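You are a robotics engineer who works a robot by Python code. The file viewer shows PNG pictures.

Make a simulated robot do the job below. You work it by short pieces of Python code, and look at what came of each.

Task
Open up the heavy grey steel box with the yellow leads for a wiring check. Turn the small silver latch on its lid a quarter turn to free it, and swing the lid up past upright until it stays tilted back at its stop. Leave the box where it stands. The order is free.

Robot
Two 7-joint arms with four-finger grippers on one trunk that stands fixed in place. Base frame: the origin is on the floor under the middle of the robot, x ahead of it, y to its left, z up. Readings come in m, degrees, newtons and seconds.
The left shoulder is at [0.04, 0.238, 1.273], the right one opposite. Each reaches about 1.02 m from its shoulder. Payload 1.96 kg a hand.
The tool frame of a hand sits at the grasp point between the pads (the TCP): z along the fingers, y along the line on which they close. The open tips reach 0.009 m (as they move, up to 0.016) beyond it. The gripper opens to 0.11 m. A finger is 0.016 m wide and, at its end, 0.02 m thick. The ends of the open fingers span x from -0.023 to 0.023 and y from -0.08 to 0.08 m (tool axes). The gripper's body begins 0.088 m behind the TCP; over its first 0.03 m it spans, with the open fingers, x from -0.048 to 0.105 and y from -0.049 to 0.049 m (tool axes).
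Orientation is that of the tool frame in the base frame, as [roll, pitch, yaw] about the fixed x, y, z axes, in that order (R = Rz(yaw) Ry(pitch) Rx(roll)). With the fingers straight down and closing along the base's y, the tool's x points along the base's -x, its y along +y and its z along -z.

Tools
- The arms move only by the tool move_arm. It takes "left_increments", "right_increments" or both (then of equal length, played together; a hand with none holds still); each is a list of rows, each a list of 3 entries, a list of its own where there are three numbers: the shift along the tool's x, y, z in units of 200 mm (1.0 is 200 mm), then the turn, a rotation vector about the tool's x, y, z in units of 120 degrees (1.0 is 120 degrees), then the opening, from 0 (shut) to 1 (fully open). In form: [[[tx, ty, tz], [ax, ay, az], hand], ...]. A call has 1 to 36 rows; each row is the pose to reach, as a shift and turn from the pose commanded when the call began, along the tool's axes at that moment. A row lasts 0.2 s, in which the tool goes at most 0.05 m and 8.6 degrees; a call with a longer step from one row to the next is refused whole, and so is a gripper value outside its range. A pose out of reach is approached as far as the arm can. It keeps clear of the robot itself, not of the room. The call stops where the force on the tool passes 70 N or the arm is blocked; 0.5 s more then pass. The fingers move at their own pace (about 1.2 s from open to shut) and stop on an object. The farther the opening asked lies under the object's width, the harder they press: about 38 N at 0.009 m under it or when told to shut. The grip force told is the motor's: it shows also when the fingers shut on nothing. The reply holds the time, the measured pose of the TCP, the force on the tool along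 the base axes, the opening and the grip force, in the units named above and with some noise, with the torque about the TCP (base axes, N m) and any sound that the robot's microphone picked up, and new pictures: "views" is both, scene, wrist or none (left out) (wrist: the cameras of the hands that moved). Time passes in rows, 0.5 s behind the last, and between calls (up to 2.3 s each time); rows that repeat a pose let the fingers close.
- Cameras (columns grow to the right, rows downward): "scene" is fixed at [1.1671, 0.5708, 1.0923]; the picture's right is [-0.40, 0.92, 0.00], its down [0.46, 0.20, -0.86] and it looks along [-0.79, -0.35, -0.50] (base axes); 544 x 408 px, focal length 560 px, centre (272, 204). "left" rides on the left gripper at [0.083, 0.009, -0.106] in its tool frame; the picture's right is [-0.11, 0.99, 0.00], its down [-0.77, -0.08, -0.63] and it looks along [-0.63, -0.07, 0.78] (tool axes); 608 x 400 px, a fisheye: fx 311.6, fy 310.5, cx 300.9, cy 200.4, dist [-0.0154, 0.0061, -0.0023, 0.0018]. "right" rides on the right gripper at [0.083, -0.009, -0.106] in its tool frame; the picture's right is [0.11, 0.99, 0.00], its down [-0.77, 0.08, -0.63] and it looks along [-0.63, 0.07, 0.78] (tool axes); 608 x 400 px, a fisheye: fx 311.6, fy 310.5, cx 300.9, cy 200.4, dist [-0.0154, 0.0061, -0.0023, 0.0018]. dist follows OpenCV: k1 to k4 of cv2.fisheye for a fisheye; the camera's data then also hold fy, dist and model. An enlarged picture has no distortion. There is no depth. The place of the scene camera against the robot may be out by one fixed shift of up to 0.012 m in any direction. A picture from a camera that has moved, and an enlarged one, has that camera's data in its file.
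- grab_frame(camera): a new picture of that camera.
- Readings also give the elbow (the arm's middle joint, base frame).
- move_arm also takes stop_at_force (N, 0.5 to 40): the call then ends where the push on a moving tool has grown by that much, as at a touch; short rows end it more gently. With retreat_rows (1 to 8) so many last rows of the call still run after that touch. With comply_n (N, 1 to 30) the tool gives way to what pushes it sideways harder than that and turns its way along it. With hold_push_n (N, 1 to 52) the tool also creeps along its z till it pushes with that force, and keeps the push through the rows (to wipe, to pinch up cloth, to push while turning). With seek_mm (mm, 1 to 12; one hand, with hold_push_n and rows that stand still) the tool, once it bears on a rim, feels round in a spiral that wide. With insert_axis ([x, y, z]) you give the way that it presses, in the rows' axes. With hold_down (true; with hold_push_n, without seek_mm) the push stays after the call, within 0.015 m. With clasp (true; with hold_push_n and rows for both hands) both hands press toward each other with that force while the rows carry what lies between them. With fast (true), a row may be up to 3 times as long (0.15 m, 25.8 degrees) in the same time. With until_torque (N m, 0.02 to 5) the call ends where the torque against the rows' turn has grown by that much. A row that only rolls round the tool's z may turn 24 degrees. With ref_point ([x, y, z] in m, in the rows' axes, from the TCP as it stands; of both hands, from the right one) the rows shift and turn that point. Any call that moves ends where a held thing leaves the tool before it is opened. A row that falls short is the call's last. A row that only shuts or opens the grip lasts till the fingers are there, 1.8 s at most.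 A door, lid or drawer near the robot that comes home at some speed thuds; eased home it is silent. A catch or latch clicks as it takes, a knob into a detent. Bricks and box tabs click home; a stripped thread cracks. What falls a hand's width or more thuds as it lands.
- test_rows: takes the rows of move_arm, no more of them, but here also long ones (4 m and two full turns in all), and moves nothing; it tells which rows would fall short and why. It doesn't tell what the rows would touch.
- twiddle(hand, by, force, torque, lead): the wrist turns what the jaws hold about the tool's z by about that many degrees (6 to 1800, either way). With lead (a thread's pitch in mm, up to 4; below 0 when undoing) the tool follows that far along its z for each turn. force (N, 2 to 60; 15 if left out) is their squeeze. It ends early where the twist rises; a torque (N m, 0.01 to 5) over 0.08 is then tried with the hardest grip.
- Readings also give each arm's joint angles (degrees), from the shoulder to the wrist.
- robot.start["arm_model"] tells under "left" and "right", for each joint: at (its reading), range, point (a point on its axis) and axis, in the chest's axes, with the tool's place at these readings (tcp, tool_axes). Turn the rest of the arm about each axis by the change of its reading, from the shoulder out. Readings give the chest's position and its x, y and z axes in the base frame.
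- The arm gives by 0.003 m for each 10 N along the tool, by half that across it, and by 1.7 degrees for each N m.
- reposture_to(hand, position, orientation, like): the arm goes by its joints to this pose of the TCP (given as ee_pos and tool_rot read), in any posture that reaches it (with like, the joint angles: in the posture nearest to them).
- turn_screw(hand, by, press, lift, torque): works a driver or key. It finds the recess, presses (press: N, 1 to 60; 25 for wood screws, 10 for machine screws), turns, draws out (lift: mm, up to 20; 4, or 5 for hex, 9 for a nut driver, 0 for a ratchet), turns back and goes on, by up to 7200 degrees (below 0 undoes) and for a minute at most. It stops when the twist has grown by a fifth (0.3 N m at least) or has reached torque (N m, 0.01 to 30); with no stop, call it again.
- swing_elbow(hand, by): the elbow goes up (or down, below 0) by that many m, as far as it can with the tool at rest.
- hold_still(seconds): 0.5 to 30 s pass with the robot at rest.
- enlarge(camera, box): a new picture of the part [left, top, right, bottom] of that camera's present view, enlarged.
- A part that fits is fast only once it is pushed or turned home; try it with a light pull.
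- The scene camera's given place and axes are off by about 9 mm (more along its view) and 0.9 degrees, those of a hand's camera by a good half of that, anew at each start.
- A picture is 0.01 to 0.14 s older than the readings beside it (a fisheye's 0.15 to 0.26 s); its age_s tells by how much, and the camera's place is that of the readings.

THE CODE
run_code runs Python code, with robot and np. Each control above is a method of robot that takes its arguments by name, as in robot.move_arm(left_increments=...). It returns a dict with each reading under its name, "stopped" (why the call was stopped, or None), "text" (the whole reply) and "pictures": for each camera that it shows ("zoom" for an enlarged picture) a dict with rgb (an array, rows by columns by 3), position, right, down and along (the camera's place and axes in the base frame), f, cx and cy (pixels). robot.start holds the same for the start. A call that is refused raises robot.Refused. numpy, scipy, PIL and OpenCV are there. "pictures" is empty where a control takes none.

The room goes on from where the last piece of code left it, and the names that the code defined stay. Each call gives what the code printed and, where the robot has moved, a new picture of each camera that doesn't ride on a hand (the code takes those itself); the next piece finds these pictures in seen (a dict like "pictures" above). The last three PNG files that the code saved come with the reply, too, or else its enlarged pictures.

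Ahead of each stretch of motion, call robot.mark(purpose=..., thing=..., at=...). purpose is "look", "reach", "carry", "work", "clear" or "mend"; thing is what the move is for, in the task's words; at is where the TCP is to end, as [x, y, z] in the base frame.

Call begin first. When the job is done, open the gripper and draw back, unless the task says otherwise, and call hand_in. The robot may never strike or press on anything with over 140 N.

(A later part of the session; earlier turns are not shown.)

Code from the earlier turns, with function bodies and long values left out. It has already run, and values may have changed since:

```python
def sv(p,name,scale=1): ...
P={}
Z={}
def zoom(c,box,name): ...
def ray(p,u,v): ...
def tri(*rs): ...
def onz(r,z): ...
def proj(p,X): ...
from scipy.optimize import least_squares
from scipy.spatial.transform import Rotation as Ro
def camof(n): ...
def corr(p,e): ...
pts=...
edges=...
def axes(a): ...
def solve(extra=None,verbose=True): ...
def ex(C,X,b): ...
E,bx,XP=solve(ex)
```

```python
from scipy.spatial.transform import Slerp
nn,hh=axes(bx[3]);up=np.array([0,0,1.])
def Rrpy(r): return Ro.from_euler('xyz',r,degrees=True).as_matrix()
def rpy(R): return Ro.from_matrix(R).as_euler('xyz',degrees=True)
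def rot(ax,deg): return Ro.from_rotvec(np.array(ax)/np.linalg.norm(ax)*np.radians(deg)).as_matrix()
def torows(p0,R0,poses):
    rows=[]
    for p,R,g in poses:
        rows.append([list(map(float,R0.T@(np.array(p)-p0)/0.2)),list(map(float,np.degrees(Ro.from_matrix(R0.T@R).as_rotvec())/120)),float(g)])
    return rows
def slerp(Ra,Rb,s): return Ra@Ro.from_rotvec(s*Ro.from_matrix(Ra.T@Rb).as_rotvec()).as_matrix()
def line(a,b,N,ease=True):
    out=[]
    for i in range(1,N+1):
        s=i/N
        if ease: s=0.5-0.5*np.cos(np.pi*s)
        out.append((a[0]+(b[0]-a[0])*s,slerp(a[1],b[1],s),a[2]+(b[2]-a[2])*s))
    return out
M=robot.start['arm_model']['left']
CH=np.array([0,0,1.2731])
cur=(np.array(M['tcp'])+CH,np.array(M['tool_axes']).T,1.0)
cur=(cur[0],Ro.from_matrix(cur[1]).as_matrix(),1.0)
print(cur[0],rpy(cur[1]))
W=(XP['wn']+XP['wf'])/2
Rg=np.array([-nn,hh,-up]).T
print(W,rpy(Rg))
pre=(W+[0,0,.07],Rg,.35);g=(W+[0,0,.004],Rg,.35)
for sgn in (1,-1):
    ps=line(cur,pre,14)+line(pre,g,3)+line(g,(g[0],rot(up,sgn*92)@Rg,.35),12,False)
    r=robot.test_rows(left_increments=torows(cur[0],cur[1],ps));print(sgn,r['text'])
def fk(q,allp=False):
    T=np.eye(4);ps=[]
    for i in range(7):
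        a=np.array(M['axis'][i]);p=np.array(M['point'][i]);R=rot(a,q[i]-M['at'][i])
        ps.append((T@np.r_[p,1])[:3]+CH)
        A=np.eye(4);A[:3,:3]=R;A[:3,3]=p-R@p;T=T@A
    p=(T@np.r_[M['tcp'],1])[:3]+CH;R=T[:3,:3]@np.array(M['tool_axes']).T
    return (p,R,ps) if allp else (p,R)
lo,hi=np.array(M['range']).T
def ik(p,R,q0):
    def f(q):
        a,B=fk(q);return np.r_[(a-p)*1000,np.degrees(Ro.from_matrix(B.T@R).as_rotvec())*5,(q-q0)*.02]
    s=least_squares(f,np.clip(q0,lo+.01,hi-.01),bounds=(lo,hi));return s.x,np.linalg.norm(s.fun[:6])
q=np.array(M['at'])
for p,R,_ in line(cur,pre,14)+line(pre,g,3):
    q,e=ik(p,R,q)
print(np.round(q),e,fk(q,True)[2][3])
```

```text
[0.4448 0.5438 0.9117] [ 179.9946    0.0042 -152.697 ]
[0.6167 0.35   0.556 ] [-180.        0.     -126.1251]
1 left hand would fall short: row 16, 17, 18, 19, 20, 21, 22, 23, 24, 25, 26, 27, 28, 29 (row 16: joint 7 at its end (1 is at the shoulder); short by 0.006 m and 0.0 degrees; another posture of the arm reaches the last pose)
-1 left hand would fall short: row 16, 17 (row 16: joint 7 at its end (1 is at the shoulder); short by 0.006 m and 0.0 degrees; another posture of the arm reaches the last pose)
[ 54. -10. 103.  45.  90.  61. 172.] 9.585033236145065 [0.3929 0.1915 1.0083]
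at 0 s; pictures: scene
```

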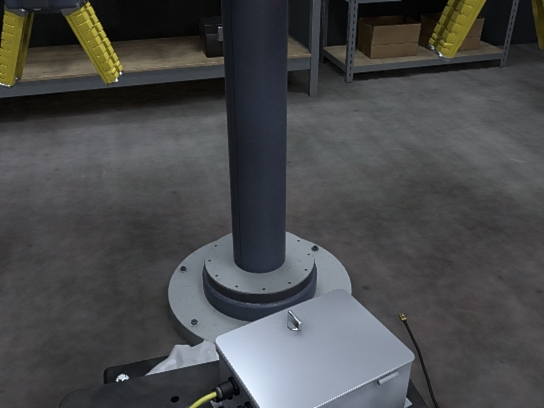

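```python
Rg2=rot(up,180)@Rg
pre=(W+[0,0,.07],Rg2,.35);g=(W+[0,0,.004],Rg2,.35)
for sgn in (1,-1):
    ps=line(cur,pre,20,False)+line(pre,g,3)+line(g,(g[0],rot(up,sgn*92)@Rg2,.35),12,False)
    r=robot.test_rows(left_increments=torows(cur[0],cur[1],ps));print(sgn,r['text'])
    print({k:v for k,v in r.items() if k not in('text',)})
q=np.array(M['at'])
for p,R,_ in line(cur,pre,20,False)+line(pre,g,3):
    q,e=ik(p,R,q)
    print(np.round(q),round(e,2),fk(q,True)[2][3])
qg=q.copy()
c=bx[:3];Hg=c+nn*(bx[4]+.001)-up*.008
for sgn in (1,-1):
  Rt=rot(up,sgn*90)@Rg2
  q=qg.copy();q[6]+=90*sgn
  for hoff in (0.0,0.06):
    print('sgn',sgn,'hoff',hoff)
    a=(W+[0,0,.03],Rt,.4)
    e0=c-nn*(bx[4]+.01)+hh*hoff+up*.005
    b=(e0,rot(hh,-60)@Rt,.4)
    ps=line(a,b,8,False)
    for th in range(10,111,10):
        ps.append((Hg+rot(hh,th)@(e0+nn*.01-Hg),rot(hh,-60+th*.35)@Rt,.4))
    qq=q.copy()
    for p,R,_ in ps:
        qq,e=ik(p,R,qq);print(p,R[:,2],np.round(qq),round(e,2))
```

```text
98.  84. 112.  38.] 0.0 [0.4086 0.1446 1.0445]
[ 56. -17.  82.  96.  86. 111.  34.] 0.0 [0.4031 0.1396 1.0379]
[ 55. -18.  81.  94.  88. 109.  30.] 0.0 [0.3976 0.1354 1.0314]
[ 54. -18.  80.  91.  90. 107.  26.] 0.0 [0.3923 0.1321 1.0252]
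[ 53. -18.  80.  89.  92. 105.  21.] 0.0 [0.3873 0.1296 1.0192]
[ 52. -19.  79.  86.  93. 103.  17.] 0.0 [0.3825 0.1281 1.0134]
[ 51. -19.  78.  84.  95. 102.  13.] 0.0 [0.378  0.1275 1.0078]
[ 50. -19.  77.  81.  96. 100.   9.] 0.0 [0.3739 0.1279 1.0026]
[ 49. -18.  76.  78.  98.  97.   5.] 0.0 [0.3703 0.1293 0.9975]
[ 48. -18.  75.  74.  99.  95.   1.] 0.0 [0.3671 0.1317 0.9929]
[ 48. -18.  74.  71. 101.  93.  -3.] 0.0 [0.3645 0.1354 0.9885]
[ 47. -17.  73.  67. 102.  91.  -6.] 0.0 [0.3626 0.1403 0.9846]
[ 46. -16.  72.  62. 103.  88. -10.] 0.0 [0.3614 0.1466 0.9812]
[ 46. -15.  71.  58. 104.  86. -13.] 0.0 [0.361  0.1546 0.9784]
[ 46. -14.  71.  54. 105.  83. -10.] 0.0 [0.3594 0.165  0.974 ]
[ 45. -10.  72.  45. 107.  77.  -4.] 0.0 [0.3575 0.1904 0.9668]
[ 44.  -8.  72.  40. 108.  74.  -1.] 0.0 [0.3571 0.2067 0.9643]
sgn 1 hoff 0.0
[0.6132 0.3451 0.5807] [ 0.077   0.1054 -0.9914] [ 42. -16.  70.  55. 109.  71.  87.] 0.0
[0.6096 0.3402 0.5753] [ 0.1526  0.2091 -0.9659] [ 39. -19.  68.  59. 111.  62.  91.] 0.0
[0.6061 0.3353 0.5699] [ 0.2256  0.3091 -0.9239] [ 36. -22.  66.  61. 111.  52.  98.] 0.0
[0.6025 0.3304 0.5645] [ 0.2948  0.4039 -0.866 ] [ 30. -23.  58.  61. 110.  46. 109.] 0.0
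[0.599  0.3255 0.5591] [ 0.3589  0.4917 -0.7934] [ 26. -23.  52.  60. 103.  39. 125.] 0.01
[0.5954 0.3206 0.5538] [ 0.4169  0.5712 -0.7071] [ 22. -22.  45.  56.  90.  36. 146.] 0.01
[0.5919 0.3157 0.5484] [ 0.4677  0.6408 -0.6088] [ 19. -18.  33.  51.  76.  40. 167.] 0.01
[0.5883 0.3108 0.543 ] [ 0.5106  0.6995 -0.5   ] [ 14.  -6.  -3.  49.  90.  62. 172.] 16.25
[0.5971 0.3228 0.5728] [ 0.4916  0.6736 -0.5519] [ 14.  -6.  -1.  55.  95.  61. 166.] 0.0
[0.603  0.3309 0.6014] [ 0.4708  0.6451 -0.6018] [ 13.  -6.   2.  64. 103.  63. 152.] 0.0
[0.6117 0.3428 0.6278] [ 0.4483  0.6142 -0.6494] [ 13.  -6.   4.  70. 110.  67. 141.] 0.0
[0.623  0.3583 0.6512] [ 0.4241  0.581  -0.6947] [ 15.  -4.   5.  73. 115.  72. 131.] 0.0
[0.6365 0.3768 0.6709] [ 0.3983  0.5457 -0.7373] [ 17.  -3.   7.  75. 120.  76. 124.] 0.0
[0.6519 0.3978 0.6864] [ 0.371   0.5083 -0.7771] [ 20.  -1.   9.  74. 124.  80. 118.] 0.0
[0.6686 0.4207 0.6971] [ 0.3424  0.4691 -0.8141] [ 24.   1.  10.  71. 128.  83. 113.] 0.0
[0.6861 0.4447 0.7027] [ 0.3124  0.428  -0.848 ] [ 28.   4.  12.  66. 132.  84. 110.] 0.0
[0.7039 0.4691 0.7031] [ 0.2813  0.3854 -0.8788] [ 33.   6.  13.  59. 135.  84. 108.] 0.0
[0.7215 0.4933 0.6982] [ 0.2492  0.3414 -0.9063] [ 39.   9.  15.  48. 139.  80. 107.] 0.0
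[0.7384 0.5163 0.6882] [ 0.2161  0.296  -0.9304] [ 47.  12.  17.  29. 142.  71. 110.] 0.01
sgn 1 hoff 0.06
[0.6071 0.3495 0.5807] [ 0.077   0.1054 -0.9914] [ 42. -16.  70.  56. 110.  71.  85.] 0.0
[0.5975 0.3491 0.5753] [ 0.1526  0.2091 -0.9659] [ 38. -20.  69.  62. 112.  63.  88.] 0.0
[0.5879 0.3486 0.5699] [ 0.2256  0.3091 -0.9239] [ 35. -23.  67.  65. 114.  53.  93.] 0.0
[0.5783 0.3481 0.5645] [ 0.2948  0.4039 -0.866 ] [ 27. -23.  56.  67. 116.  48. 104.] 0.0
[0.5687 0.3476 0.5591] [ 0.3589  0.4917 -0.7934] [ 22. -23.  50.  66. 112.  41. 117.] 0.0
[0.5591 0.3471 0.5538] [ 0.4169  0.5712 -0.7071] [ 18. -23.  47.  65. 101.  33. 135.] 0.01
[0.5495 0.3466 0.5484] [ 0.4677  0.6408 -0.6088] [ 14. -20.  37.  61.  84.  34. 159.] 0.01
[0.5399 0.3461 0.543 ] [ 0.5106  0.6995 -0.5   ] [  7.  -4.   0.  58.  90.  58. 172.] 6.53
[0.5486 0.3582 0.5728] [ 0.4916  0.6736 -0.5519] [  6.  -4.   2.  65.  98.  58. 161.] 0.0
[0.5545 0.3662 0.6014] [ 0.4708  0.6451 -0.6018] [  6.  -4.   4.  73. 107.  62. 148.] 0.0
[0.5633 0.3782 0.6278] [ 0.4483  0.6142 -0.6494] [  6.  -3.   5.  79. 114.  67. 137.] 0.0
[0.5746 0.3937 0.6512] [ 0.4241  0.581  -0.6947] [  8.  -2.   6.  82. 120.  72. 127.] 0.0
[0.5881 0.4122 0.6709] [ 0.3983  0.5457 -0.7373] [ 11.  -0.   8.  84. 124.  78. 120.] 0.0
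[0.6034 0.4332 0.6864] [ 0.371   0.5083 -0.7771] [ 14.   2.   9.  83. 128.  83. 114.] 0.0
[0.6201 0.4561 0.6971] [ 0.3424  0.4691 -0.8141] [ 18.   5.  10.  81. 132.  86. 110.] 0.0
[0.6376 0.4801 0.7027] [ 0.3124  0.428  -0.848 ] [ 22.   7.  12.  76. 136.  88. 106.] 0.0
[0.6555 0.5045 0.7031] [ 0.2813  0.3854 -0.8788] [ 26.  10.  13.  69. 139.  88. 104.] 0.0
[0.6731 0.5286 0.6982] [ 0.2492  0.3414 -0.9063] [ 31.  12.  15.  60. 143.  86. 102.] 0.0
[0.6899 0.5517 0.6882] [ 0.2161  0.296  -0.9304] [ 37.  14.  16.  47. 146.  81. 102.] 0.0
sgn -1 hoff 0.0
[0.6132 0.3451 0.5807] [ 0.077   0.1054 -0.9914] [ 42. -16.  70.  55. 109.  71. -93.] 0.0
[0.6096 0.3402 0.5753] [ 0.1526  0.2091 -0.9659] [ 39. -19.  68.  59. 111.  62. -89.] 0.0
[0.6061 0.3353 0.5699] [ 0.2256  0.3091 -0.9239] [ 36. -22.  66.  61. 111.  52. -82.] 0.0
[0.6025 0.3304 0.5645] [ 0.2948  0.4039 -0.866 ] [ 30. -23.  58.  61. 110.  46. -71.] 0.0
[0.599  0.3255 0.5591] [ 0.3589  0.4917 -0.7934] [ 26. -23.  52.  60. 103.  39. -55.] 0.01
[0.5954 0.3206 0.5538] [ 0.4169  0.5712 -0.7071] [ 22. -22.  45.  56.  90.  36. -34.] 0.01
[0.5919 0.3157 0.5484] [ 0.4677  0.6408 -0.6088] [ 19. -18.  33.  51.  76.  40. -13.] 0.01
[0.5883 0.3108 0.543 ] [ 0.5106  0.6995 -0.5   ] [ 18. -14.  22.  42.  63.  49.   5.] 0.01
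[0.5971 0.3228 0.5728] [ 0.4916  0.6736 -0.5519] [ 17. -18.  29.  55.  75.  42. -12.] 0.01
[0.603  0.3309 0.6014] [ 0.4708  0.6451 -0.6018] [ 18. -21.  34.  64.  88.  40. -30.] 0.01
[0.6117 0.3428 0.6278] [ 0.4483  0.6142 -0.6494] [ 19. -22.  36.  70.  99.  43. -47.] 0.01
[0.623  0.3583 0.6512] [ 0.4241  0.581  -0.6947] [ 22. -22.  37.  73. 107.  49. -60.] 0.0
[0.6365 0.3768 0.6709] [ 0.3983  0.5457 -0.7373] [ 25. -20.  38.  75. 112.  55. -69.] 0.0
[0.6519 0.3978 0.6864] [ 0.371   0.5083 -0.7771] [ 28. -18.  40.  74. 115.  61. -76.] 0.0
[0.6686 0.4207 0.6971] [ 0.3424  0.4691 -0.8141] [ 32. -15.  41.  71. 116.  66. -81.] 0.0
[0.6861 0.4447 0.7027] [ 0.3124  0.428  -0.848 ] [ 36. -11.  43.  66. 117.  70. -84.] 0.0
[0.7039 0.4691 0.7031] [ 0.2813  0.3854 -0.8788] [ 40.  -6.  44.  59. 118.  72. -85.] 0.0
[0.7215 0.4933 0.6982] [ 0.2492  0.3414 -0.9063] [ 44.  -1.  45.  48. 119.  71. -83.] 0.0
[0.7384 0.5163 0.6882] [ 0.2161  0.296  -0.9304] [ 51.   7.  45.  29. 120.  66. -77.] 0.01
sgn -1 hoff 0.06
[0.6071 0.3495 0.5807] [ 0.077   0.1054 -0.9914] [ 42. -16.  70.  56. 110.  71. -95.] 0.0
[0.5975 0.3491 0.5753] [ 0.1526  0.2091 -0.9659] [ 38. -20.  69.  62. 112.  63. -92.] 0.0
[0.5879 0.3486 0.5699] [ 0.2256  0.3091 -0.9239] [ 35. -23.  67.  65. 114.  53. -87.] 0.0
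[0.5783 0.3481 0.5645] [ 0.2948  0.4039 -0.866 ] [ 27. -23.  56.  67. 116.  48. -76.] 0.0
[0.5687 0.3476 0.5591] [ 0.3589  0.4917 -0.7934] [ 22. -23.  50.  66. 112.  41. -63.] 0.0
[0.5591 0.3471 0.5538] [ 0.4169  0.5712 -0.7071] [ 18. -23.  47.  65. 101.  33. -45.] 0.01
[0.5495 0.3466 0.5484] [ 0.4677  0.6408 -0.6088] [ 14. -20.  37.  61.  84.  34. -21.] 0.01
[0.5399 0.3461 0.543 ] [ 0.5106  0.6995 -0.5   ] [ 10. -15.  25.  56.  70.  41.  -0.] 0.01
[0.5486 0.3582 0.5728] [ 0.4916  0.6736 -0.5519] [ 11. -18.  31.  65.  85.  37. -20.] 0.01
[0.5545 0.3662 0.6014] [ 0.4708  0.6451 -0.6018] [ 11. -20.  32.  73. 100.  40. -39.] 0.01
[0.5633 0.3782 0.6278] [ 0.4483  0.6142 -0.6494] [ 12. -19.  31.  79. 110.  47. -54.] 0.01
[0.5746 0.3937 0.6512] [ 0.4241  0.581  -0.6947] [ 14. -18.  31.  82. 117.  54. -65.] 0.0
[0.5881 0.4122 0.6709] [ 0.3983  0.5457 -0.7373] [ 17. -16.  32.  84. 120.  62. -74.] 0.0
[0.6034 0.4332 0.6864] [ 0.371   0.5083 -0.7771] [ 20. -13.  33.  83. 122.  68. -80.] 0.0
[0.6201 0.4561 0.6971] [ 0.3424  0.4691 -0.8141] [ 24. -10.  34.  81. 124.  74. -85.] 0.0
[0.6376 0.4801 0.7027] [ 0.3124  0.428  -0.848 ] [ 28.  -6.  36.  76. 125.  78. -88.] 0.0
[0.6555 0.5045 0.7031] [ 0.2813  0.3854 -0.8788] [ 32.  -2.  37.  69. 126.  80. -90.] 0.0
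[0.6731 0.5286 0.6982] [ 0.2492  0.3414 -0.9063] [ 36.   2.  38.  60. 128.  80. -90.] 0.0
[0.6899 0.5517 0.6882] [ 0.2161  0.296  -0.9304] [ 41.   7.  39.  47. 130.  76. -88.] 0.0
at 0 s; pictures: scene
```

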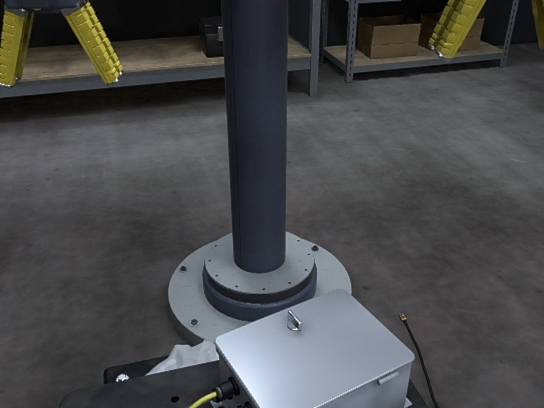

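```python
LOG=[]
def show(r):
    print('stopped:',r['stopped'])
    for k in r:
        if k.startswith('left') or k=='clock' or 'sound' in k or 'heard' in k: print(k,r[k])
    extra=[l for l in r['text'].split('\n') if not l.startswith(('left_','right_','chest','clock'))]
    print(extra)
def go(poses,**kw):
    global cur
    r=robot.move_arm(left_increments=torows(cur[0],cur[1],poses),**kw)
    LOG.append(r);show(r)
    if r['stopped'] is None and not any(k in kw for k in('comply_n','hold_push_n')): cur=poses[-1]
    else: cur=(np.array(r['left_ee_pos']),Rrpy(r['left_tool_rot']),poses[-1][2])
    return r
def prof(N,a=3,b=3):
    v=np.ones(N)
    for i in range(a): v[i]=min(v[i],(i+1)/(a+1))
    for i in range(b): v[-1-i]=min(v[-1-i],(i+1)/(b+1))
    return np.cumsum(v)/v.sum()
def lin(a,b,ss): return [(a[0]+(b[0]-a[0])*s,slerp(a[1],b[1],s),a[2]+(b[2]-a[2])*s) for s in ss]
pre=(W+[0,0,.06],Rg2,.35)
ps=lin(cur,pre,prof(21,2,3))
for sgn in (1,-1):
    t=robot.test_rows(left_increments=torows(cur[0],cur[1],ps+line(pre,g,3)+line(g,(g[0],rot(up,sgn*92)@Rg2,.35),12,False)));print(t['text'])
if 'fall short' not in t['text']:
    robot.mark(purpose='reach',thing='small silver latch',at=list(map(float,pre[0])))
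    r=go(ps)
    Z['L1']=robot.grab_frame(camera='left')['pictures']['left'];sv(Z['L1'],'L1.png',2)
```

```text
every row is in reach
left hand would fall short: row 28, 29, 30, 31, 32, 33, 34, 35, 36 (row 28: joint 7 at its end (1 is at the shoulder); short by 0.001 m and 154.0 degrees; another posture of the arm reaches the last pose)
at 0 s; pictures: scene
```

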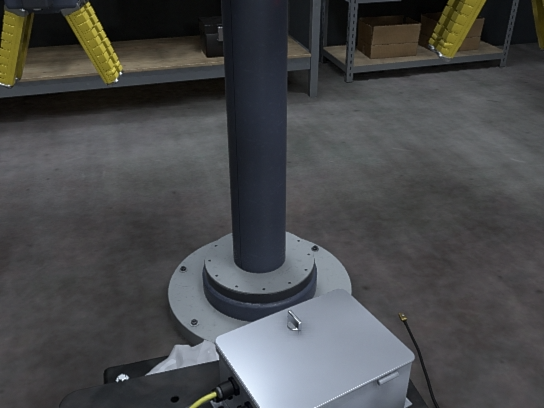

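```python
robot.mark(purpose='reach',thing='small silver latch',at=list(map(float,pre[0])))
r=go(ps)
Z['L1']=robot.grab_frame(camera='left')['pictures']['left'];sv(Z['L1'],'L1.png',2)
print({k:v for k,v in Z['L1'].items() if k!='rgb'})
print(proj(corr(Z['L1'],E[1]),XP['wn']),proj(corr(Z['L1'],E[1]),XP['wf']))
```

```text
stopped: None
clock 5.2
left_ee_pos [0.6162, 0.3497, 0.6147]
left_tool_rot [179.9, -0.1, 53.9]
left_contact_force [-0.4, 0.8, -0.2]
left_wrist_torque [0.01, -0.02, -0.01]
left_grip_width 0.0383
left_grip_force 3.7
left_joint angles [46.2, -14.4, 72.6, 55.8, 104.3, 83.4, -11.7]
left_elbow [0.359, 0.1575, 0.9782]
left joints allow a turn about the tool's z of [190.0, -180.0]
["left joints allow a turn about the tool's z of: [190.0, -180.0]"]
{'position': array([0.6736, 0.4116, 0.7193]), 'right': array([ 0.7407, -0.6719, -0.0007]), 'down': array([-0.5225, -0.5768,  0.6279]), 'along': array([-0.4222, -0.4647, -0.7784]), 'f': 311.6, 'cx': 300.9, 'cy': 200.4, 'fy': 310.5, 'dist': array([-0.0154,  0.0061, -0.0023,  0.0018]), 'model': 'fisheye', 'age_s': 0.168}
[301.9044 163.0055] [296.7869 119.7245]
at 5 s; pictures: scene, L1.png
```

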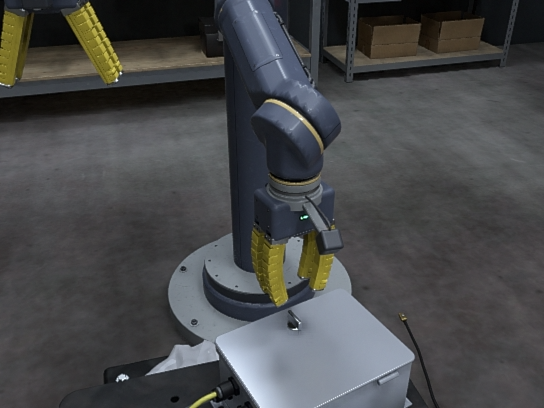

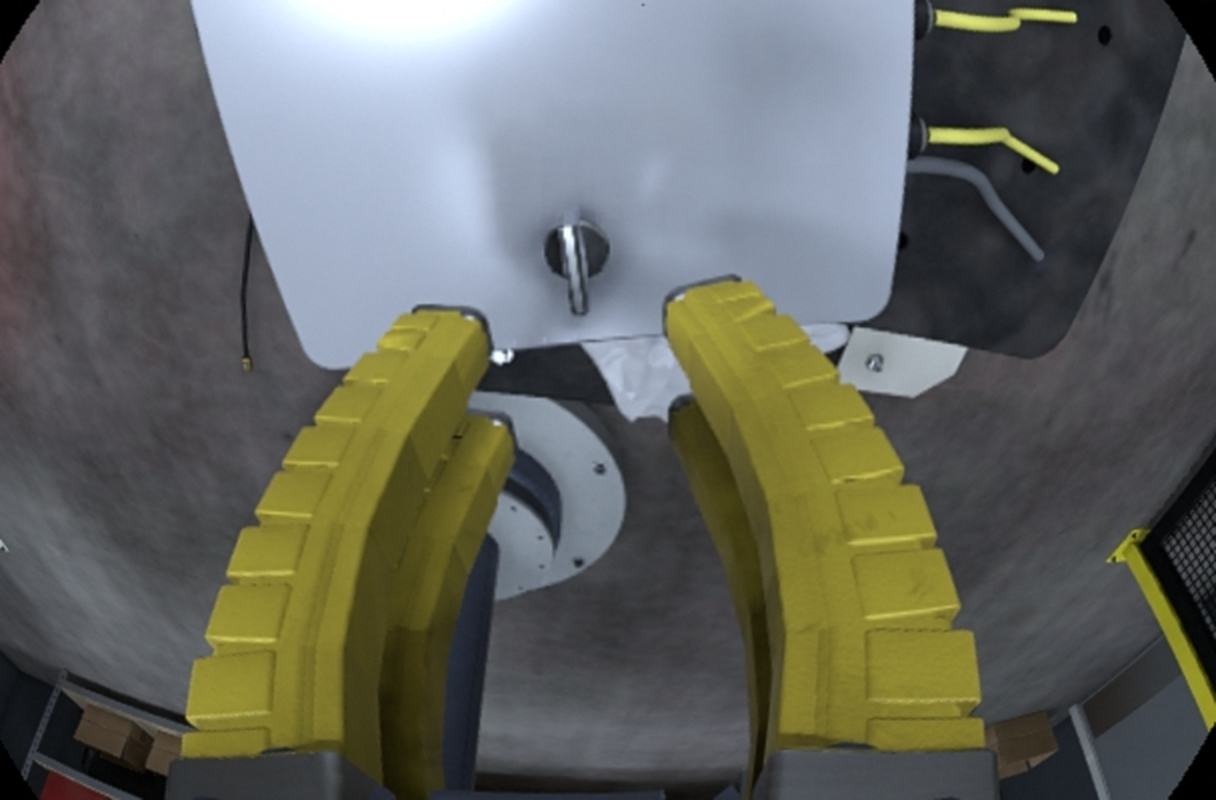

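```python
zoom('left',[255,95,325,165],'l7')
zoom('left',[190,90,390,240],'l8')
zoom('scene',[245,260,345,335],'s7')
```

```text
l7 (608, 608, 3) {'position': array([0.6736, 0.4116, 0.7193]), 'right': array([ 0.7407, -0.6719, -0.0007]), 'down': array([-0.5225, -0.5768,  0.6279]), 'along': array([-0.4222, -0.4647, -0.7784]), 'f': 2268.1, 'cx': 387.4, 'cy': 837.8, 'age_s': 0.168}
l8 (608, 608, 3) {'position': array([0.6736, 0.4116, 0.7193]), 'right': array([ 0.7407, -0.6719, -0.0007]), 'down': array([-0.5225, -0.5768,  0.6279]), 'along': array([-0.4222, -0.4647, -0.7784]), 'f': 869.0, 'cx': 339.5, 'cy': 415.0, 'age_s': 0.168}
s7 (408, 544, 3) {'position': array([1.1671, 0.5708, 1.0923]), 'right': array([-0.4017,  0.9158,  0.    ]), 'down': array([ 0.4609,  0.2022, -0.8641]), 'along': array([-0.7913, -0.3471, -0.5033]), 'f': 3049.0, 'cx': 146.9, 'cy': -304.6, 'age_s': 0.091}
at 5 s; pictures: l7.png, l8.png, s7.png
```

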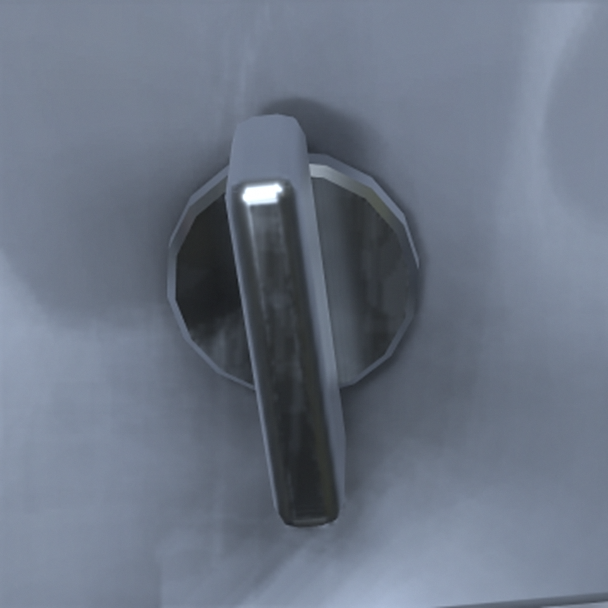

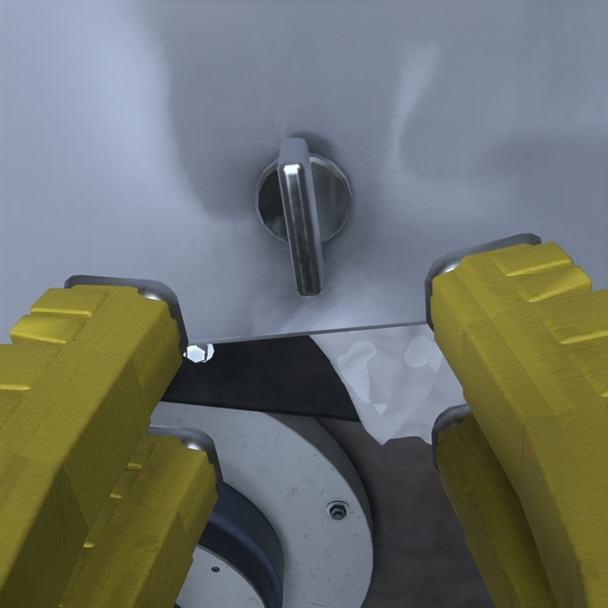

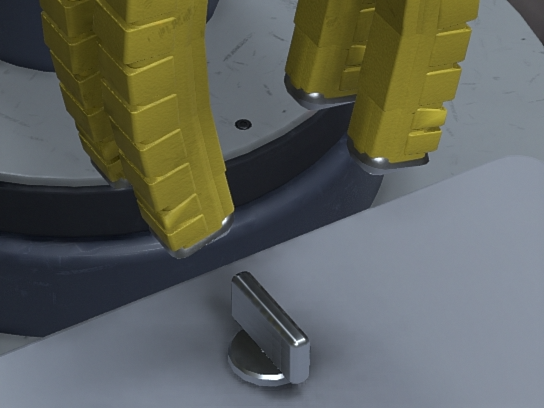

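```python
zoom('left',[400,0,580,180],'l9')
zoom('left',[70,20,240,195],'l10')
zoom('scene',[215,170,395,335],'s8')
```

```text
l9 (608, 608, 3) {'position': array([0.6736, 0.4116, 0.7193]), 'right': array([ 0.7407, -0.6719, -0.0007]), 'down': array([-0.5225, -0.5768,  0.6279]), 'along': array([-0.4222, -0.4647, -0.7784]), 'f': 459.0, 'cx': -151.7, 'cy': 593.1, 'age_s': 0.168}
l10 (608, 608, 3) {'position': array([0.6736, 0.4116, 0.7193]), 'right': array([ 0.7407, -0.6719, -0.0007]), 'down': array([-0.5225, -0.5768,  0.6279]), 'along': array([-0.4222, -0.4647, -0.7784]), 'f': 672.7, 'cx': 740.9, 'cy': 600.2, 'age_s': 0.168}
s8 (408, 544, 3) {'position': array([1.1671, 0.5708, 1.0923]), 'right': array([-0.4017,  0.9158,  0.    ]), 'down': array([ 0.4609,  0.2022, -0.8641]), 'along': array([-0.7913, -0.3471, -0.5033]), 'f': 1385.9, 'cx': 190.4, 'cy': 84.1, 'age_s': 0.091}
at 5 s; pictures: l9.png, l10.png, s8.png
```

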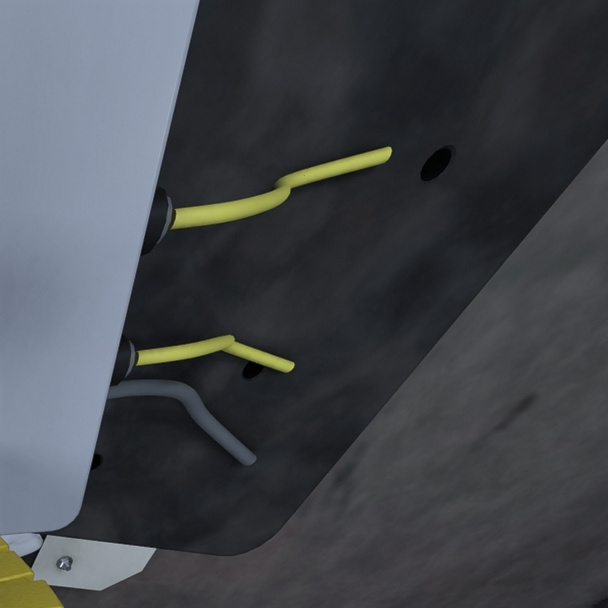

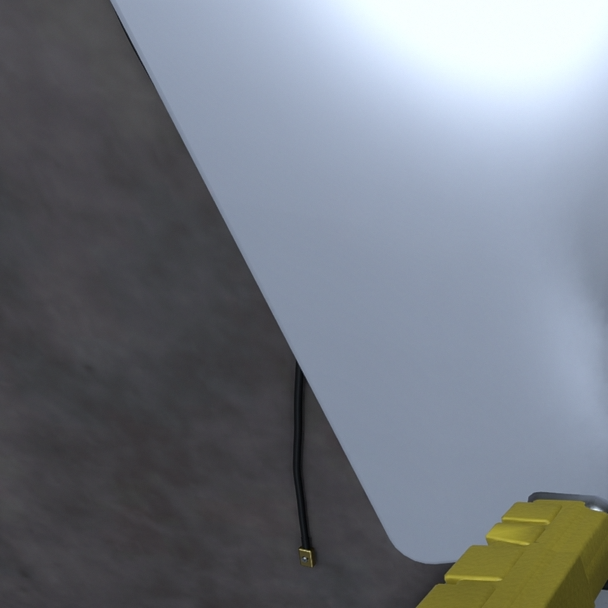

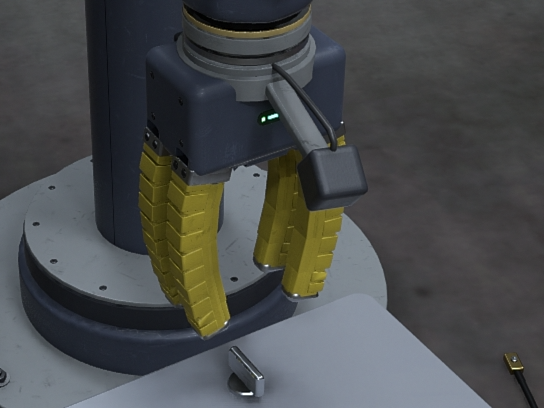

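```python
pts['wn'].append(('l7',309,520));pts['wf'].append(('l7',263,200))
pts['grey'].append(('l9',253,461));pts['yel'].append(('l9',292,367))
pts['hC']=[('l6',194,416),('l9',253,369)]
pts['gold']=[('l10',305.5,558),('s1',463,208)]
edges+=[('l9',199,2,'R',.002),('l9',157,188,'R',.002),('l9',83,505,'R',.002),('l9',40,532,'F',.001),
        ('l10',150,78,'L',.002),('l10',298,364,'L',.002),('l10',390,540,'L',.002),('l10',445,562,'F',.001),
        ('l8',200,344,'F',.001),('l8',420,324,'F',.001),('l7',604,601,'F',.001)]
edges=[e for e in edges if not (e[0]=='r2' and e[3]=='R')]
pT=np.array(r['left_ee_pos']);RT=Rrpy(r['left_tool_rot'])
pts['fo+']=[('l8',538,236),('s7',181,257)]
pts['fo-']=[('l8',68,278),('s7',428,163)]
pts['fi+']=[('l8',441,275),('s7',231,213)]
pts['fi-']=[('l8',164,301),('s7',364,156)]
def ex2(C,X,b):
    r=ex(C,X,b)
    T={k:RT.T@(X[k]-pT) for k in X if k[:2] in('fo','fi')}
    for k in('fo','fi'):
        a,c_=T[k+'+'],T[k+'-']
        r+=[(a[0]-c_[0])/.001,(a[1]+c_[1])/.001,(a[2]-c_[2])/.001,((a[0]+c_[0])/2-.022)/.001]
    return r
E,bx,XP=solve(ex2)
for k in XP:
    if k[:2] in('fo','fi','wn','wf'):print(k,RT.T@(XP[k]-pT))
C7=corr(Z['l7'],E[1])
print('boss',onz(ray(C7,294,279),bx[2]+.003),onz(ray(C7,168,285),bx[2]+.001),onz(ray(C7,421,262),bx[2]+.001))
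```

```text
cost 27.262916877262864 152
[ 0.3 -0.2 -0.3 -0.1 -0.2 -0.2  0.3  0.2 -0.1  1.3 -0.3 -1.  -0.4  0.1
 -0.4  0.8 -0.  -0.4 -0.4 -0.1 -0.1  0.6  0.2 -0.6 -0.5  0.4  0.5  0.
  0.6 -0.5 -0.2  0.2  0.2 -0.  -0.2 -1.4 -1.4 -1.1 -0.  -0.9 -0.5  0.4
  0.4 -0.1 -0.  -0.1 -0.   0.1  0.2 -0.2  0.1  0.1 -0.2  0.1 -0.3  0.4
 -0.2 -0.  -0.7  0.2 -0.3  0.1 -1.3  0.3 -0.2 -0.  -0.3 -0.2  0.   0.2
  1.7  0.8  0.5 -0.1  0.2  1.1  0.8  2.  -0.1  0.6  0.  -0.1  0.6  0.1
 -0.5 -0.4  0.4 -0.4  0.7  0.  -0.1 -0.4 -0.   0.1 -0.4 -0.   0.   0.6
 -0.7 -0.1  0.1  0.5  0.2 -0.8 -1.4  0.1  2.1 -1.5 -0.7 -0.2  0.   0.7
  0.2 -0.7 -0.9 -0.6 -0.5 -0.3 -0.4 -0.2  0.5  0.8 -0.3  1.4  0.  -0.1
 -1.2 -1.1 -1.1  0.3  0.7 -0.1 -0.6  1.4  1.2  0.3  0.5  0.1  0.6  0.4
  0.2  1.   0.1  0.3 -0.2  0.7 -0.5  1.1  0.1  1.5 -0.1 -0.1]
[[ 0.0003 -0.0013 -0.0111 -0.0112 -0.0113  0.0033]
 [ 0.0023 -0.0005 -0.0018  0.0081  0.007   0.0016]
 [ 0.0016  0.0004  0.002   0.0022  0.0009  0.0059]]
box [0.6439 0.3927 0.5352 0.9414 0.0864 0.1121] sd [0.0004 0.0005 0.0025 0.0032 0.0003 0.0003]
flFL [0.4964 0.4064 0.4228]
flBL [0.5865 0.5299 0.4229]
grey [0.7975 0.1375 0.4255]
yel [0.8313 0.1844 0.4228]
hA [0.638  0.2605 0.4187]
hB [0.719  0.2043 0.4183]
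wn [0.6067 0.3424 0.5542]
wf [0.6235 0.3654 0.5544]
loop [1.6882 0.5363 0.0014]
wph [ 0.8049 -0.2272  0.0283]
hC [0.8149 0.1969 0.4203]
gold [-0.0486  0.4154  0.0248]
fo+ [0.6589 0.347  0.6033]
fo- [0.6013 0.3893 0.6026]
fi+ [0.6462 0.3551 0.6102]
fi- [0.6133 0.3789 0.61  ]
wn [-0.0116 -0.0035  0.0605]
wf [ 0.0169 -0.0034  0.0603]
fo+ [0.023  0.0361 0.0115]
fo- [ 0.0232 -0.0354  0.012 ]
fi+ [0.022  0.021  0.0046]
fi- [ 0.0219 -0.0195  0.0047]
boss [0.6153 0.3539 0.5382] [0.6061 0.3602 0.5362] [0.6238 0.3471 0.5362]
at 5 s; pictures: none, as the robot has not moved
```

```python
nn,hh=axes(bx[3])
d=cur[1]@np.array([.0026,-.0039,.0655])
tgt=(cur[0]+d,cur[1],.18)
ps=[]
for s in (.25,.5,.7,.87,1.):
    sx=min(1,s*2)
    ps.append((cur[0]+d*np.array([sx,sx,s]),cur[1],.35+(.18-.35)*min(1,s*1.5)))
robot.mark(purpose='reach',thing='small silver latch',at=list(map(float,tgt[0])))
r=go(ps,stop_at_force=4)
zoom('left',[220,110,380,270],'l11')
zoom('scene',[255,283,335,343],'s9')
```

```text
stopped: None
clock 8.1
left_ee_pos [0.6145, 0.3547, 0.5494]
left_tool_rot [-180.0, 0.1, 53.9]
left_contact_force [-0.2, -0.5, 0.0]
left_wrist_torque [0.0, 0.04, -0.01]
left_grip_width 0.0207
left_grip_force 4.4
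left_joint angles [44.5, -6.6, 72.5, 36.6, 107.4, 71.5, 1.2]
left_elbow [0.3584, 0.2188, 0.9611]
left joints allow a turn about the tool's z of [180.0, -170.0]
["left joints allow a turn about the tool's z of: [180.0, -170.0]"]
l11 (608, 608, 3) {'position': array([0.6712, 0.4169, 0.6564]), 'right': array([ 0.7409, -0.6716, -0.0025]), 'down': array([-0.5198, -0.5758,  0.6311]), 'along': array([-0.4253, -0.4663, -0.7757]), 'f': 1121.0, 'cx': 307.3, 'cy': 345.1, 'age_s': 0.183}
s9 (408, 544, 3) {'position': array([1.1671, 0.5708, 1.0923]), 'right': array([-0.4017,  0.9158,  0.    ]), 'down': array([ 0.4609,  0.2022, -0.8641]), 'along': array([-0.7913, -0.3471, -0.5033]), 'f': 3811.3, 'cx': 115.6, 'cy': -537.2, 'age_s': 0.074}
at 8 s; pictures: scene, l11.png, s9.png
```

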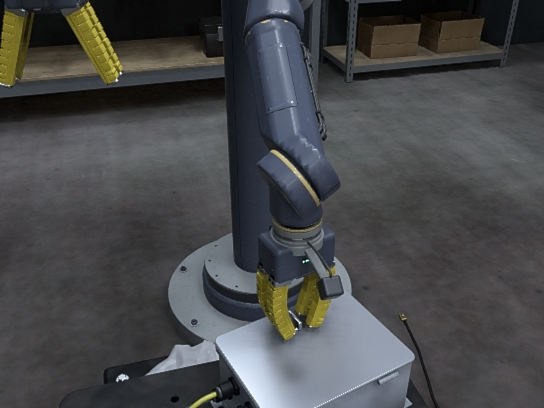

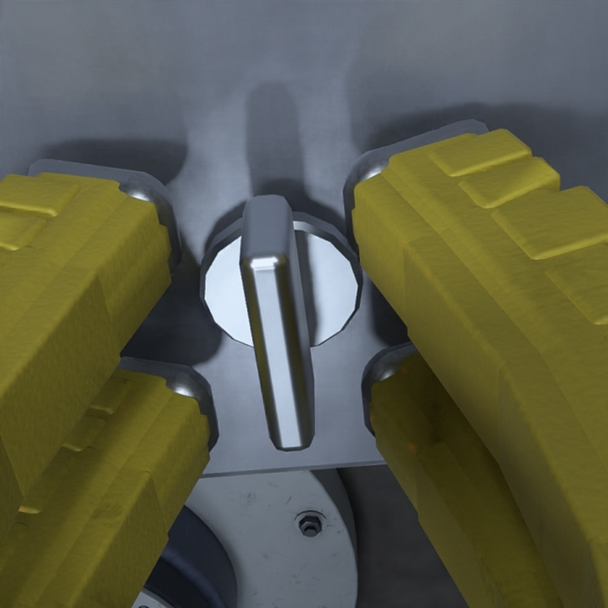

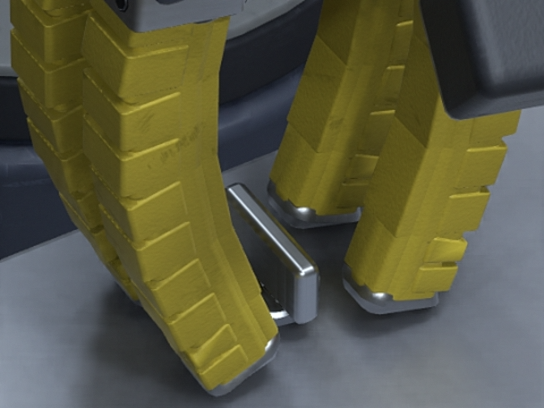

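```python
pT2=np.array(r['left_ee_pos']);RT2=Rrpy(r['left_tool_rot'])
Cl=corr(Z['l11'],E[1]);Cs=corr(Z['s9'],E[0])
for nme,a,b in [('wn',(293,444),(234,188)),('wf',(265,268),(305,269)),('fo+',(484,122),(216,396)),('fo-',(32,163),(438,302)),('fi+',(362,183),(276,336)),('fi-',(154,203),(362,287)),('fi- back',(195,397),(288,200))]:
    X,e=tri(ray(Cl,*a),ray(Cs,*b));print(nme,X,RT2.T@(X-pT2),np.round(e,4))
print(cur[0],rpy(cur[1]))
for i in range(3):
    t=robot.grab_frame(camera='left');print(t['pictures']['left']['position'],t.get('left_ee_pos'))
```

```text
wn [0.6041 0.3411 0.5504] [-0.0171 -0.0004 -0.001 ] [0.0002 0.0002]
wf [0.6207 0.364  0.5502] [ 0.0112 -0.0005 -0.0008] [0.0002 0.0002]
fo+ [0.6477 0.3552 0.5356] [0.02   0.0266 0.0138] [0.0002 0.0002]
fo- [0.602  0.3871 0.5337] [ 0.0189 -0.0292  0.0157] [0.0002 0.0002]
fi+ [0.6342 0.3626 0.5434] [0.018  0.0113 0.006 ] [0.0005 0.0005]
fi- [0.6135 0.375  0.5425] [ 0.0158 -0.0128  0.0068] [0.0011 0.0011]
fi- back [0.5938 0.3498 0.5412] [-0.0161 -0.0139  0.0082] [0.0007 0.0007]
[0.6151 0.3544 0.5505] [180.       0.      53.8749]
[0.6712 0.4169 0.6564] None
[0.6712 0.4169 0.6564] None
[0.6712 0.4169 0.6564] None
at 8 s; pictures: none, as the robot has not moved
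```

```python
pg=cur[0]+cur[1]@np.array([.0004,.0004,.0012])
robot.mark(purpose='reach',thing='small silver latch',at=list(map(float,pg)))
r=go([(pg,cur[1],.12),(pg,cur[1],0.)])
zoom('left',[220,110,380,270],'l12')
if r['stopped'] is None and np.linalg.norm(r['left_contact_force'])<10 and r['left_grip_width']>.002:
    Rgrip=cur[1].copy()
    robot.mark(purpose='work',thing='small silver latch',at=list(map(float,pg)))
    angs=[2,5,9,14,21,29,37,45,53,61,69,76,82,86,89,91]
    r=go([(pg,rot(up,a)@Rgrip,0.) for a in angs],until_torque=.5)
    zoom('left',[220,110,380,270],'l13')
    zoom('scene',[245,270,345,345],'s10')
```

```text
stopped: None
clock 9.2
left_ee_pos [0.615, 0.354, 0.5507]
left_tool_rot [-180.0, 0.0, 54.0]
left_contact_force [-1.6, 0.4, 2.6]
left_wrist_torque [0.0, 0.0, 0.12]
left_grip_width 0.0028
left_grip_force 36.1
left_joint angles [44.6, -6.4, 72.5, 36.2, 107.4, 71.3, 1.7]
left_elbow [0.3563, 0.2199, 0.9624]
left joints allow a turn about the tool's z of [180.0, -170.0]
["left joints allow a turn about the tool's z of: [180.0, -170.0]"]
l12 (608, 608, 3) {'position': array([0.6729, 0.4175, 0.6556]), 'right': array([ 0.7414, -0.671 , -0.0018]), 'down': array([-0.5207, -0.5769,  0.6293]), 'along': array([-0.4232, -0.4657, -0.7772]), 'f': 1121.0, 'cx': 307.3, 'cy': 345.1, 'age_s': 0.178}
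stopped: None
clock 12.7
left_ee_pos [0.6134, 0.3542, 0.5497]
left_tool_rot [-179.7, -0.3, 144.4]
left_contact_force [-9.2, -0.3, 5.2]
left_wrist_torque [-0.05, 0.03, -0.23]
left_grip_width 0.0047
left_grip_force 36.7
left_joint angles [46.1, -6.9, 78.7, 36.5, 102.9, 69.4, 91.2]
left_elbow [0.3653, 0.2154, 0.9698]
left joints allow a turn about the tool's z of [270.0, -80.0]
["left joints allow a turn about the tool's z of: [270.0, -80.0]"]
l13 (608, 608, 3) {'position': array([0.5512, 0.4102, 0.6539]), 'right': array([ 0.6645,  0.7473, -0.0025]), 'down': array([ 0.584 , -0.5173,  0.6256]), 'along': array([ 0.4661, -0.4172, -0.7802]), 'f': 1121.0, 'cx': 307.3, 'cy': 345.1, 'age_s': 0.175}
s10 (408, 544, 3) {'position': array([1.1671, 0.5708, 1.0923]), 'right': array([-0.4017,  0.9158,  0.    ]), 'down': array([ 0.4609,  0.2022, -0.8641]), 'along': array([-0.7913, -0.3471, -0.5033]), 'f': 3049.0, 'cx': 146.9, 'cy': -359.0, 'age_s': 0.099}
at 13 s; pictures: scene, l12.png, l13.png, s10.png
```

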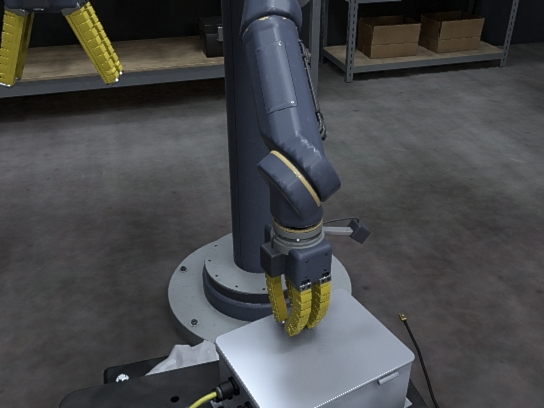

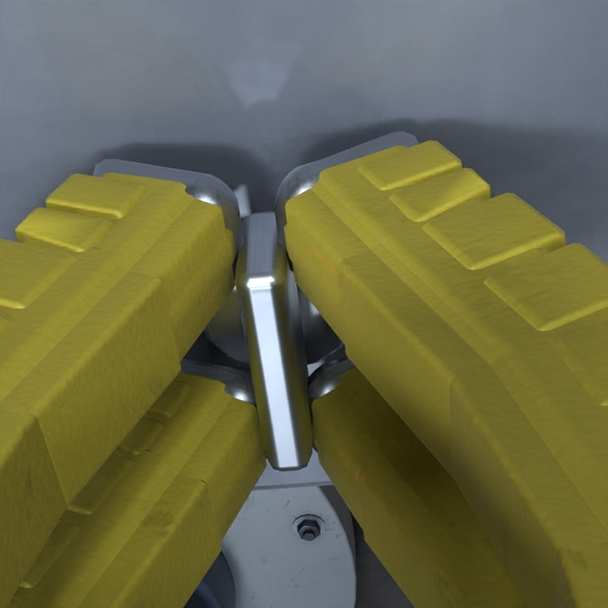

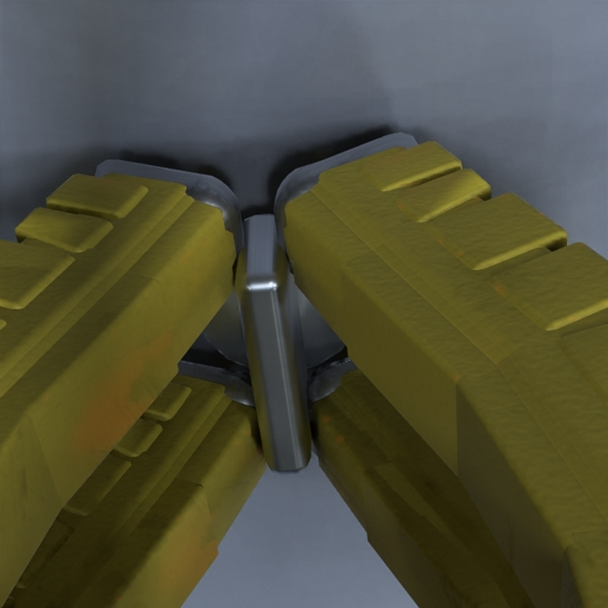

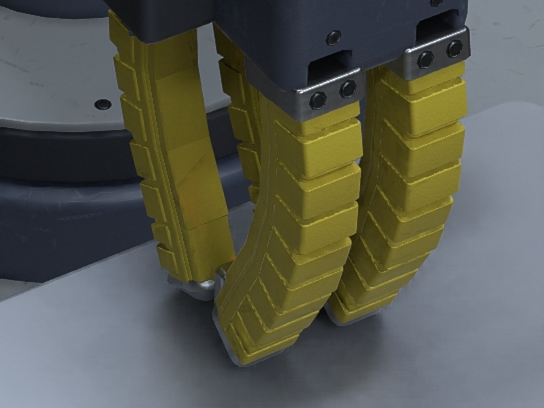

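```python
c=bx[:3].copy()
def B(X): d=np.array(X)-c; return np.array([d@nn,d@hh,d[2]])
CC=lambda n:corr(Z[n],E[camof(n)])
for nme,obs in [('hinge -h end',[('s3',203,276),('l4',266,436)]),('hinge +h end',[('s3',297,231),('l4',363,373)]),('skirt low',[('r3',322,320),('l3',204,209)]),('wall foot FL',[('r3',135,183),('l3',345,153)])]:
    X,e=tri(*[ray(CC(n),u,v) for n,u,v in obs]);print(nme,B(X),np.round(e,4))
def onpl(r_,nv,d):
    o,v=r_;return o+v*(d-(o-c)@nv)/(v@nv)
print('right skirt',B(onpl(ray(CC('s6'),143,236),hh,-bx[5])),B(onpl(ray(CC('s6'),262,405),hh,-bx[5])),B(onpl(ray(CC('s6'),140,183),hh,-bx[5])))
print('front skirt',B(onpl(ray(CC('r3'),322,320),nn,-bx[4])),B(onpl(ray(CC('r3'),351,340),nn,-bx[4])))
print('latch',B((XP['wn']+XP['wf'])/2))
# hand camera in the tool frame
Bs=[];Ps=[]
for nme,rr in [('L1',LOG[0]),('l11',LOG[1]),('l12',LOG[2]),('l13',LOG[3]),('L0',robot.start)]:
    R_=Rrpy(rr['left_tool_rot']);p_=Z[nme]
    Bs.append(R_.T@np.array([p_['right'],p_['down'],p_['along']]).T);Ps.append(R_.T@(p_['position']-np.array(rr['left_ee_pos'])))
BT=Ro.from_matrix(Bs).mean().as_matrix();print(np.array(Ps),BT.T)
def toolcam(n):
    q=dict(Z[n]);q['position']=np.array([.083,.009,-.106]);q['right'],q['down'],q['along']=BT.T;return corr(q,E[1])
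def onx(n,u,v,x=.023):
    o,d=ray(toolcam(n),u,v);return o+d*(x-o[0])/d[0]
for n,L in [('l8',[(538,236),(68,278),(441,275),(164,301)]),('l11',[(484,122),(32,163),(362,183),(154,203)]),('l12',[(412,133),(98,162),(291,197),(220,210),(452,375),(30,425)])]:
    print(n,[onx(n,*a)[1:] for a in L])
print('L1 inner edge R',[onx('L1',u/2,v/2,.021)[1:] for u,v in [(670,304),(728,420),(765,503),(786,630),(780,750)]])
print('L1 inner edge L',[onx('L1',u/2,v/2,.021)[1:] for u,v in [(478,323),(405,440),(368,520),(347,645),(345,750)]])
for n,L in [('l12',[(260,290),(289,464)]),('l13',[(261,292),(290,468)])]:
    for z in(-.005,-.003,-.001):
        print(n,z,[onz(ray(toolcam(n),*a),z) for a in L])
print('front edge',[onz(ray(toolcam('l12'),285,487),z) for z in (.013,.015,.017)])
```

```text
hinge -h end [ 0.0884  0.0448 -0.0091] [0.0007 0.0007]
hinge +h end [ 0.0885  0.075  -0.0099] [0.0006 0.0006]
skirt low [-0.087   0.1009 -0.0157] [0.0002 0.0002]
wall foot FL [-0.0805  0.1062 -0.1118] [0.0001 0.0001]
right skirt [-0.0765 -0.1121 -0.0165] [-0.0342 -0.1121 -0.014 ] [-0.0759 -0.1121 -0.0047]
front skirt [-0.0864  0.1012 -0.0162] [-0.0864  0.1014 -0.0052]
latch [-0.0483  0.0004  0.0191]
[[ 0.084   0.0101 -0.1044]
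 [ 0.0835  0.0092 -0.1071]
 [ 0.0854  0.0095 -0.1049]
 [ 0.0837  0.0088 -0.1038]
 [ 0.081   0.0078 -0.1043]] [[-0.1064  0.9943  0.0007]
 [-0.7726 -0.0823 -0.6295]
 [-0.6259 -0.0675  0.777 ]]
l8 [array([0.0348, 0.008 ]), array([-0.0356,  0.0089]), array([ 0.0198, -0.0006]), array([-0.0193, -0.0006])]
l11 [array([0.0259, 0.0079]), array([-0.0265,  0.0085]), array([ 0.0115, -0.003 ]), array([-0.0109, -0.0032])]
l12 [array([0.0176, 0.007 ]), array([-0.0185,  0.0072]), array([ 0.0039, -0.0045]), array([-0.0036, -0.0058]), array([ 0.0176, -0.0356]), array([-0.018 , -0.0375])]
L1 inner edge R [array([0.0193, 0.0022]), array([ 0.0249, -0.0348]), array([ 0.0272, -0.0525]), array([ 0.0262, -0.0724]), array([ 0.0232, -0.087 ])]
L1 inner edge L [array([-0.0203,  0.002 ]), array([-0.0274, -0.0334]), array([-0.0293, -0.0509]), array([-0.0269, -0.0721]), array([-0.0239, -0.0864])]
l12 -0.005 [array([ 0.0117, -0.0009, -0.005 ]), array([-0.0158, -0.0007, -0.005 ])]
l12 -0.003 [array([ 0.0102, -0.0011, -0.003 ]), array([-0.0177, -0.001 , -0.003 ])]
l12 -0.001 [array([ 0.0088, -0.0013, -0.001 ]), array([-0.0197, -0.0012, -0.001 ])]
l13 -0.005 [array([ 0.0114, -0.0008, -0.005 ]), array([-0.0165, -0.0007, -0.005 ])]
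l13 -0.003 [array([ 0.0099, -0.001 , -0.003 ]), array([-0.0184, -0.0009, -0.003 ])]
l13 -0.001 [array([ 0.0085, -0.0013, -0.001 ]), array([-0.0204, -0.0012, -0.001 ])]
front edge [array([-0.0382, -0.004 ,  0.013 ]), array([-0.0402, -0.0043,  0.015 ]), array([-0.0423, -0.0045,  0.017 ])]
at 13 s; pictures: none, as the robot has not moved
```

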